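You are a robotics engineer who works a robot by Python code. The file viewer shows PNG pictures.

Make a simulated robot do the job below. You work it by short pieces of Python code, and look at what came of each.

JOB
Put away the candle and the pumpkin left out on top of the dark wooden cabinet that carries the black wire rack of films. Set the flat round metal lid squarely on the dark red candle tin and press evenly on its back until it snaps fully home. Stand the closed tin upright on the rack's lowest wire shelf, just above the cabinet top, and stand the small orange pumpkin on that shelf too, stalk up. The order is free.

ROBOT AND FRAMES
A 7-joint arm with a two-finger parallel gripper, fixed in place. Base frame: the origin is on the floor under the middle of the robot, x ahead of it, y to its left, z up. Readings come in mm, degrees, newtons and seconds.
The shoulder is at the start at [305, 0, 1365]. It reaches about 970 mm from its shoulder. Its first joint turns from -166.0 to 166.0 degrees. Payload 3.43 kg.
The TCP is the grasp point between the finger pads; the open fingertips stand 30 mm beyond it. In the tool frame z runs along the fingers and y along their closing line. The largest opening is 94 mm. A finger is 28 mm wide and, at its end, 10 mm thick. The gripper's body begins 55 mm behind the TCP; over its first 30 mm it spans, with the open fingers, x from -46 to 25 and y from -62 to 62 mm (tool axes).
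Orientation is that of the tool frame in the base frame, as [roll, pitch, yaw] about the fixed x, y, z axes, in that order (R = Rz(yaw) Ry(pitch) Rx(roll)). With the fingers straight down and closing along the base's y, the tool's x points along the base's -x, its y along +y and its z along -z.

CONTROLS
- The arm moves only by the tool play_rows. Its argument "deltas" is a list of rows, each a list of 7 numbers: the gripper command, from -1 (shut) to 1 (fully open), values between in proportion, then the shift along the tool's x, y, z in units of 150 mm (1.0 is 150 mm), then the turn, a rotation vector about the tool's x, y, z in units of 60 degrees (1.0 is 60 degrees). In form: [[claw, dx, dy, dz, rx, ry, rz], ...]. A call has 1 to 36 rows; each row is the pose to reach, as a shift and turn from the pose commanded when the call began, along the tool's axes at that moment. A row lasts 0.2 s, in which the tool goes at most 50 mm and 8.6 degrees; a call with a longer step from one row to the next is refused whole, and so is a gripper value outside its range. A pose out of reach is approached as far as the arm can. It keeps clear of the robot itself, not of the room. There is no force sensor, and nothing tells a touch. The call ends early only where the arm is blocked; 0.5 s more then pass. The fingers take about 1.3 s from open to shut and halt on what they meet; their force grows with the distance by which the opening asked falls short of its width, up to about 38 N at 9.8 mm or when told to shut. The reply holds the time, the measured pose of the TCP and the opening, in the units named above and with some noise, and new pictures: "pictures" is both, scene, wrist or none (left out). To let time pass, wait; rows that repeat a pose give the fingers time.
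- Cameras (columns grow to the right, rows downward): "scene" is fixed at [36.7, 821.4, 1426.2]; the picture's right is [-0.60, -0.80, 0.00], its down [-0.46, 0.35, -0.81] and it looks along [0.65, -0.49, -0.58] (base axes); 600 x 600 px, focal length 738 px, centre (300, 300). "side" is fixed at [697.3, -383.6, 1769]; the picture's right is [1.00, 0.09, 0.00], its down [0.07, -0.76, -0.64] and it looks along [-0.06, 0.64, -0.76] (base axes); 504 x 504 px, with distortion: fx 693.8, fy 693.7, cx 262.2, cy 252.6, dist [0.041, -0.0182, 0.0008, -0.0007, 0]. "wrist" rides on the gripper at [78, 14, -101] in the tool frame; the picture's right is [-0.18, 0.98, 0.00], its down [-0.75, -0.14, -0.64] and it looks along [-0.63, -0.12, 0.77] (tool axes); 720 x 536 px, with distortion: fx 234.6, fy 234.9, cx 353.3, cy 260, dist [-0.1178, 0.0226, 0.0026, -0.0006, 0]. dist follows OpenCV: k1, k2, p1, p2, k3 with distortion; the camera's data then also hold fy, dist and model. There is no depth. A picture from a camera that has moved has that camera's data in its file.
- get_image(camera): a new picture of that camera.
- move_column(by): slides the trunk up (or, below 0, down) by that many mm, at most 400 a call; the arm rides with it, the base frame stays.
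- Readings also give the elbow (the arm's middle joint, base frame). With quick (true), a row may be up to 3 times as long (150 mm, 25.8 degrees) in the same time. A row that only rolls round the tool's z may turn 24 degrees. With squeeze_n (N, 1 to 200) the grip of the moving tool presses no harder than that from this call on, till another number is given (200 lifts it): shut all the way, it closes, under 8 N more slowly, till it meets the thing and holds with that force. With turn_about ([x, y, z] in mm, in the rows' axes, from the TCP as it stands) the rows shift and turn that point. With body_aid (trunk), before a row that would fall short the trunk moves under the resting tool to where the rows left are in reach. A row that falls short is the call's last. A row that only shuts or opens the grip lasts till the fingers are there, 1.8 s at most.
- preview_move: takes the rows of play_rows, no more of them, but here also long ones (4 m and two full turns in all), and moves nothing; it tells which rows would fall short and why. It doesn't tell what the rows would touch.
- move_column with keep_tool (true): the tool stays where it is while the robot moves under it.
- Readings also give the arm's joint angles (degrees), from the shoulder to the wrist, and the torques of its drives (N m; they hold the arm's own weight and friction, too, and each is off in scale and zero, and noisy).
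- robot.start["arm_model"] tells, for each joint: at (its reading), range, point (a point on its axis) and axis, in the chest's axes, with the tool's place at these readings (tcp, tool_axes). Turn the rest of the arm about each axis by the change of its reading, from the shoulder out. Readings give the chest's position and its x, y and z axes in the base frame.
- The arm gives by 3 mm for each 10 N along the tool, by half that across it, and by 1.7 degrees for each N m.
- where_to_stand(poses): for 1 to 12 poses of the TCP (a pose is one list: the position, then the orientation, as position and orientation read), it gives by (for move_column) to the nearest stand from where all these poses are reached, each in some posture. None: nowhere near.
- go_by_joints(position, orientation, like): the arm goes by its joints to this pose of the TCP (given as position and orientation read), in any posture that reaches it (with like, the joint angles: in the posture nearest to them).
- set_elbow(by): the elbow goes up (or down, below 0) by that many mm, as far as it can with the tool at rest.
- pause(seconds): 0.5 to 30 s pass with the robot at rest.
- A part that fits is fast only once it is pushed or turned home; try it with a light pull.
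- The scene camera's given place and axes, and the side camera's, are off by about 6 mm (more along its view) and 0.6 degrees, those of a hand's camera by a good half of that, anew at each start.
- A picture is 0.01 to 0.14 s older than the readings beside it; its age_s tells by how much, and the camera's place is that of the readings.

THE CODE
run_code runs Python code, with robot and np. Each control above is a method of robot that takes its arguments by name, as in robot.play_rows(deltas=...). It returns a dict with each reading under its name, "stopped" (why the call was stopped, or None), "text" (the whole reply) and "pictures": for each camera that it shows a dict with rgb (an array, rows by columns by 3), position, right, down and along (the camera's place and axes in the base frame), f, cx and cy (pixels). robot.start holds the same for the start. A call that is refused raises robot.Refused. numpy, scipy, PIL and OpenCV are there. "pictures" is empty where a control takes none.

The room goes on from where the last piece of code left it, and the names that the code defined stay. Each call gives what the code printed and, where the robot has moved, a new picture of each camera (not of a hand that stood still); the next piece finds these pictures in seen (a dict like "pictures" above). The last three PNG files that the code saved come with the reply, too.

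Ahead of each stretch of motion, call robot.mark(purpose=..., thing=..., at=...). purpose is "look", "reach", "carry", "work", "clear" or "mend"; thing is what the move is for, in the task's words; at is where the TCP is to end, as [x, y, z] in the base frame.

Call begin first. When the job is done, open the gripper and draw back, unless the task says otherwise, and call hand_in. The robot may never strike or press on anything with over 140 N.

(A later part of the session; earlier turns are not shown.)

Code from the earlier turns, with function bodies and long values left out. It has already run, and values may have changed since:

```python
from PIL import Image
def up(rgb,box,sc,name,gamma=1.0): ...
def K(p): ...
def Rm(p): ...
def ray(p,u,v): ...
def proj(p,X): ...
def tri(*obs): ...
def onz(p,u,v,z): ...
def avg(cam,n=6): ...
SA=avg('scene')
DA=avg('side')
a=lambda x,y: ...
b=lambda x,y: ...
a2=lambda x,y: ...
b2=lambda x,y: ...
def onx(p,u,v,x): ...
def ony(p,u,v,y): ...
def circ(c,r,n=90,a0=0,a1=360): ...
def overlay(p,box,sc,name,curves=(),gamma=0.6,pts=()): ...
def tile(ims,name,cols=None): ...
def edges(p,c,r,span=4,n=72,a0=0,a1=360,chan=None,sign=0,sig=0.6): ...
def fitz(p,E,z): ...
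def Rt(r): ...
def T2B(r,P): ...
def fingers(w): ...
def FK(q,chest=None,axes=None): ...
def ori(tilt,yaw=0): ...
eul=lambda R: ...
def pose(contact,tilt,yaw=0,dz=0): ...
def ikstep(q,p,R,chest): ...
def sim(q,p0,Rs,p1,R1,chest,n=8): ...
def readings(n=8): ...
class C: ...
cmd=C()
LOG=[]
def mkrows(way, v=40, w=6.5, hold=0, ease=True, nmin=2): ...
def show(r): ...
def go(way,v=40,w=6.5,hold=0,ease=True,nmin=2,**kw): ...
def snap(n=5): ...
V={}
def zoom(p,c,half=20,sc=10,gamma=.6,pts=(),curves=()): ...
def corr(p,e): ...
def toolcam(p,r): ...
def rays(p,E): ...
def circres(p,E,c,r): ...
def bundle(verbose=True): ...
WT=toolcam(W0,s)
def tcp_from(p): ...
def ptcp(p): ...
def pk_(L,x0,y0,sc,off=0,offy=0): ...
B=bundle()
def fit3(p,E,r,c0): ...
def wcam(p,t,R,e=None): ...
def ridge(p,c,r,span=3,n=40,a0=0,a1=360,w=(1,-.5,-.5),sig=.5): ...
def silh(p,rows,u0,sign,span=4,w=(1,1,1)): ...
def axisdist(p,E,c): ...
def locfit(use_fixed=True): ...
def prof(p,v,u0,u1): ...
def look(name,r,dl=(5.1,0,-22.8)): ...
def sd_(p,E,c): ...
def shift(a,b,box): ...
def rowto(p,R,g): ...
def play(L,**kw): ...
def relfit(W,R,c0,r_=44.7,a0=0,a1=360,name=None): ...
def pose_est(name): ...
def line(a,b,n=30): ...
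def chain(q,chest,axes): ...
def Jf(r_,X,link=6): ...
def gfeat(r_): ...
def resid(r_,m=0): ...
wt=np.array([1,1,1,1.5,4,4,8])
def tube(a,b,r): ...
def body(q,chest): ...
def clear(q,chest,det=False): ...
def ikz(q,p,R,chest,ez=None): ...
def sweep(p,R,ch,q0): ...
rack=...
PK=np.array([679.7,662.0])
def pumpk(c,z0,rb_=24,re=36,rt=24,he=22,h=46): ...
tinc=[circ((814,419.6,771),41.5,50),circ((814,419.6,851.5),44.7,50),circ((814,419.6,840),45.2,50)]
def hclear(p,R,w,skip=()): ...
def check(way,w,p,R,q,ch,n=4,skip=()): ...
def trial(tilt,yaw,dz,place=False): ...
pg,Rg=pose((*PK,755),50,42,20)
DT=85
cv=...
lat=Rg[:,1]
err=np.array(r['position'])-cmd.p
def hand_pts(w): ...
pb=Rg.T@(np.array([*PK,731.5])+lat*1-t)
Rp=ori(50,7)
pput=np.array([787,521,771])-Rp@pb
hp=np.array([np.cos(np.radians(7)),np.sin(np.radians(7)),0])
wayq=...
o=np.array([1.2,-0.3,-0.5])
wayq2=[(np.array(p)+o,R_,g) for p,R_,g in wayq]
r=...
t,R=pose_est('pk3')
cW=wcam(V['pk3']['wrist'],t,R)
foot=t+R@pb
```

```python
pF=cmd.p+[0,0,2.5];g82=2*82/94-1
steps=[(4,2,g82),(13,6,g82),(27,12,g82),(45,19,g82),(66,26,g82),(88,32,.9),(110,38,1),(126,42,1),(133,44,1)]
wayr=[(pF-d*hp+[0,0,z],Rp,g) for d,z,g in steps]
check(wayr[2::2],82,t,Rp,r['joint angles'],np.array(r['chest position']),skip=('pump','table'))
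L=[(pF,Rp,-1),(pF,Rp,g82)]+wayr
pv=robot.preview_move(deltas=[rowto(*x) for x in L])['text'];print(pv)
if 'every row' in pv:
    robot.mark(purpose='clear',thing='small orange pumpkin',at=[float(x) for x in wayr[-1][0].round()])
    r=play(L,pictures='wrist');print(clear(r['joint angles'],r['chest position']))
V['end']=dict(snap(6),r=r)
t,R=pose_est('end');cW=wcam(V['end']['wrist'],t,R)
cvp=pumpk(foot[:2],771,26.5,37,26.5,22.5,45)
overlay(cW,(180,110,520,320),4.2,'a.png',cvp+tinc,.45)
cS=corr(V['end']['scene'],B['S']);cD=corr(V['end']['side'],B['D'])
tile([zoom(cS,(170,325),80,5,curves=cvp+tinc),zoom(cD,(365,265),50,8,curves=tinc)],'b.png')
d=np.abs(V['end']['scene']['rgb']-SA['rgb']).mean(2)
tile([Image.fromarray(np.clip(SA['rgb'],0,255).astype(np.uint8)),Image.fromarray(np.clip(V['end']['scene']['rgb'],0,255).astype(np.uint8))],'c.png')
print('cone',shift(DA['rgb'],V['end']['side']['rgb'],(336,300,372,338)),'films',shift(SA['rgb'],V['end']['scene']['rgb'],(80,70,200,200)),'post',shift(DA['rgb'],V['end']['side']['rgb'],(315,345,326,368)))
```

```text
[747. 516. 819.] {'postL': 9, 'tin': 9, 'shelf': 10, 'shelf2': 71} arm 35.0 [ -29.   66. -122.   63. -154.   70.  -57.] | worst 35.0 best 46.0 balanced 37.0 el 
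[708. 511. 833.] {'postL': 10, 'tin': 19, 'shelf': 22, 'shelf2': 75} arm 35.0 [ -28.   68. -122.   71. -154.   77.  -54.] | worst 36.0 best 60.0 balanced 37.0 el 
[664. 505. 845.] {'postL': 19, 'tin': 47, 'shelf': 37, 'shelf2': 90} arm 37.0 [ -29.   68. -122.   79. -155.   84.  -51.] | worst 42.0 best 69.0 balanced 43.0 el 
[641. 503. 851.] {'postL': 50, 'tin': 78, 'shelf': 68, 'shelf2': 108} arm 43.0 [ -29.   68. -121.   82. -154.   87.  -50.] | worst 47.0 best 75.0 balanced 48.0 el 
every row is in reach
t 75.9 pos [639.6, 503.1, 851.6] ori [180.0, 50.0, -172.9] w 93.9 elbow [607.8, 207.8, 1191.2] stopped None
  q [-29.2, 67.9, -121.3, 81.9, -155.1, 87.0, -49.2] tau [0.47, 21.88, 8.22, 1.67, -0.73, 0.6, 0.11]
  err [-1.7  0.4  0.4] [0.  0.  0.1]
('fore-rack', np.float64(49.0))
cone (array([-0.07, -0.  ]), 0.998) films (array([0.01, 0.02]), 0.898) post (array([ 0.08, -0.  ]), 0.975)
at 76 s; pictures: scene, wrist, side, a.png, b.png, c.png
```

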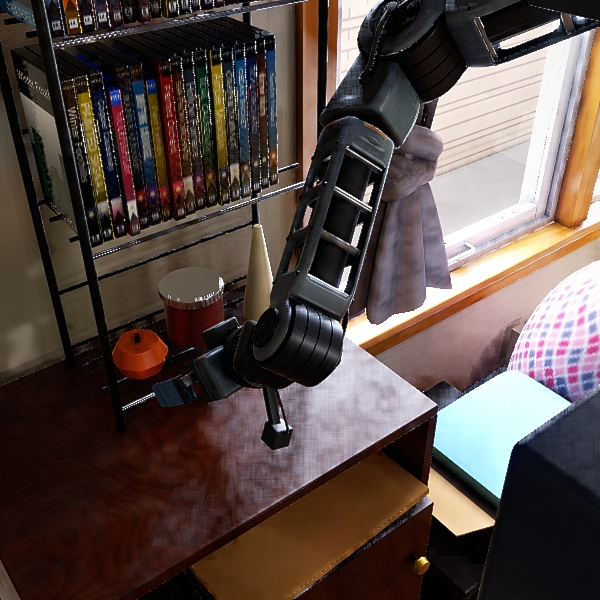

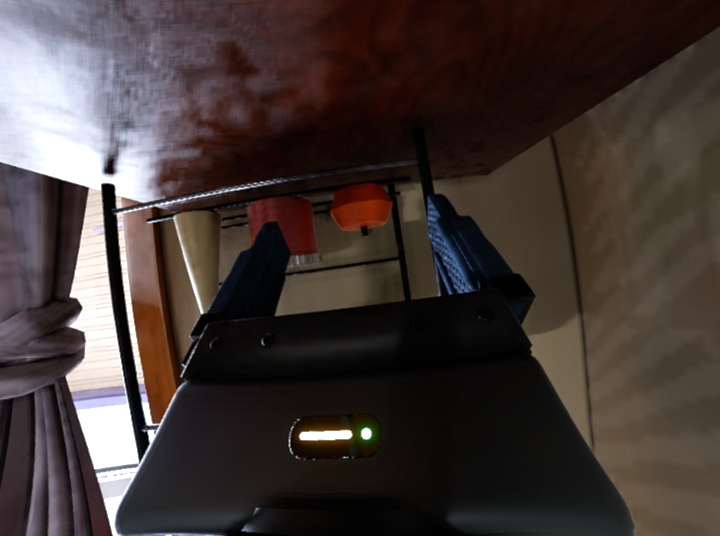

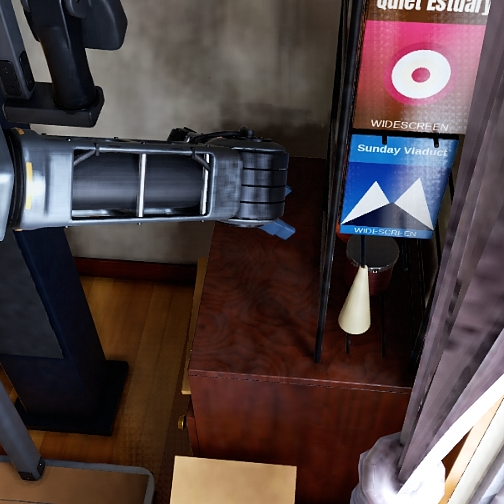

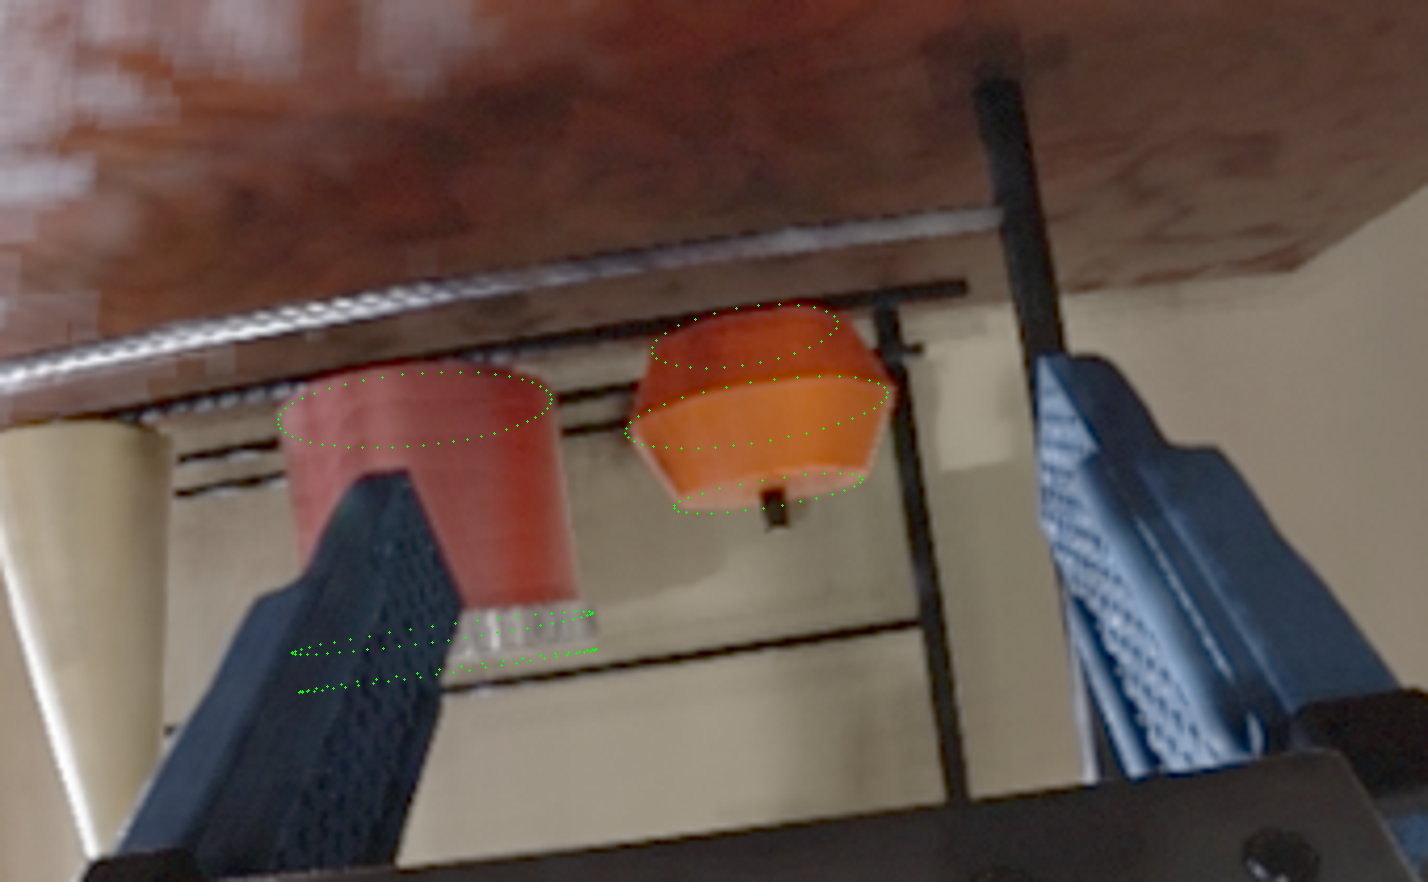

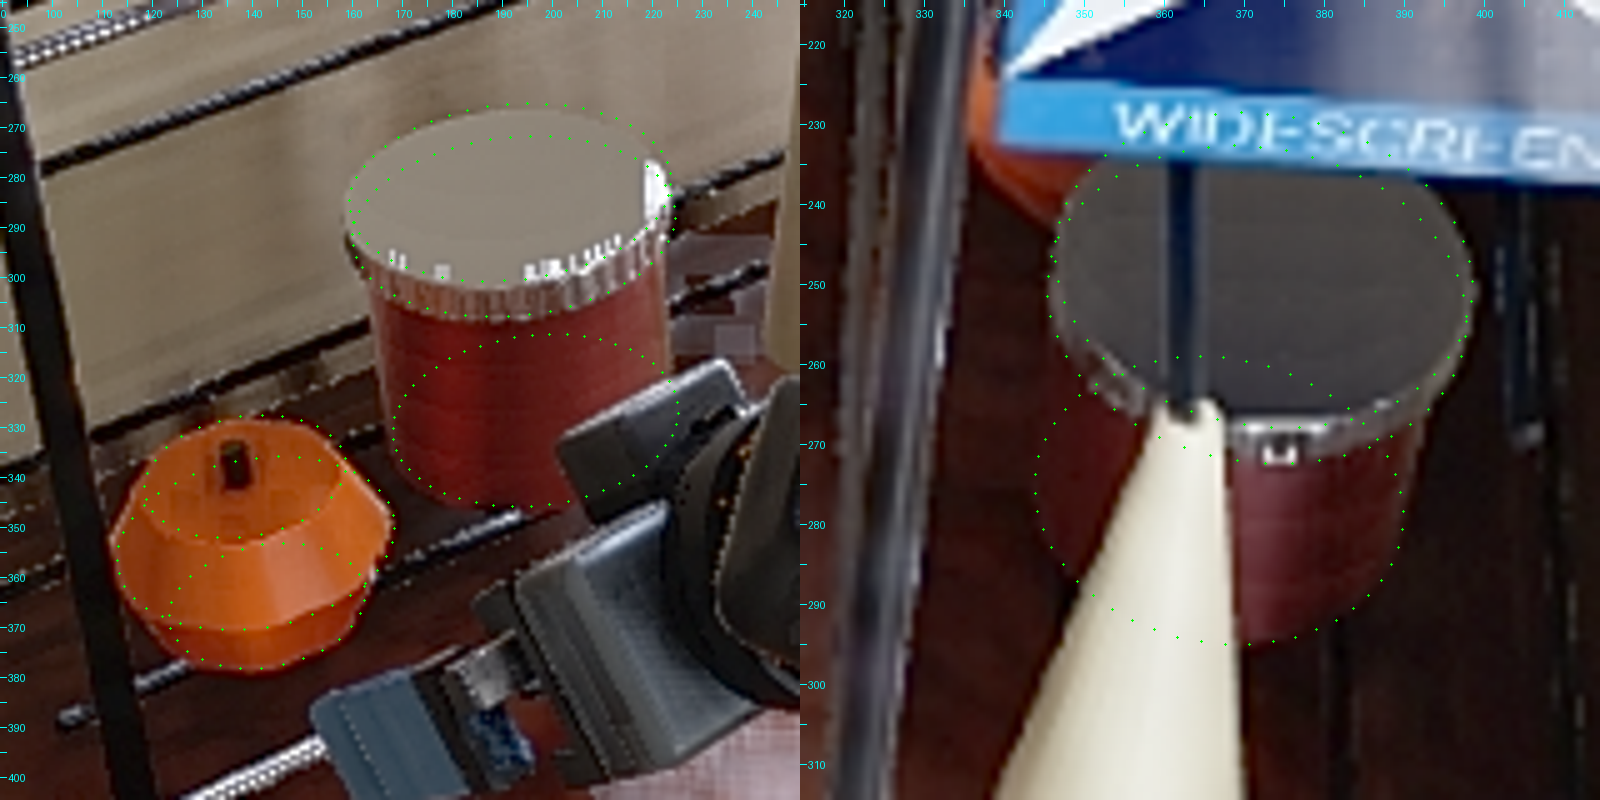

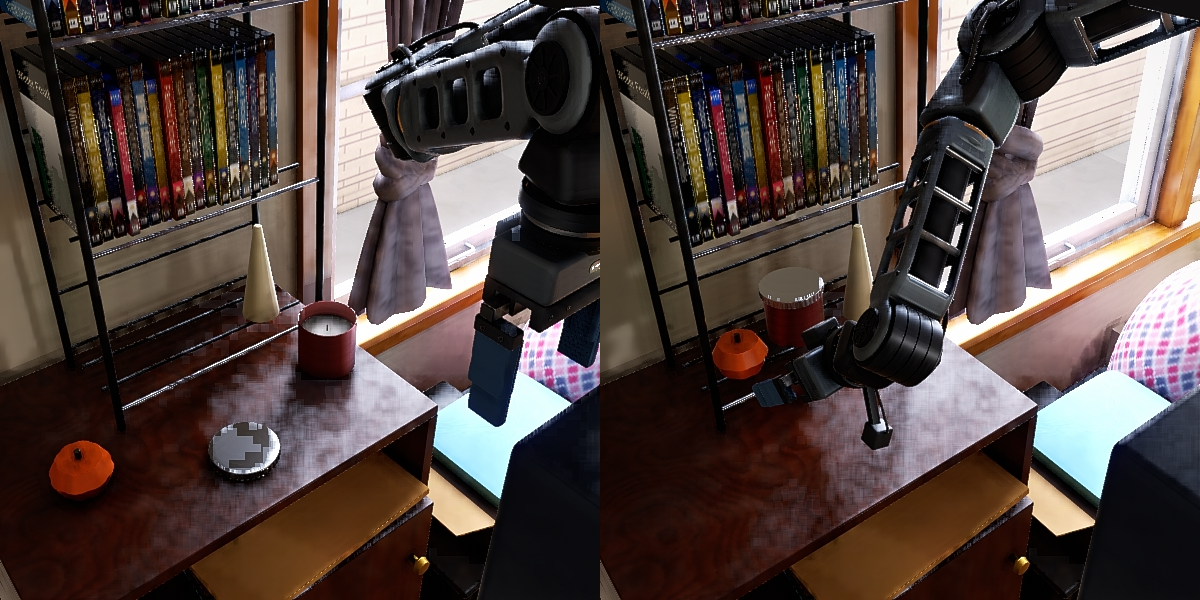

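Request:
hand_in()

```text
Handed in.
```

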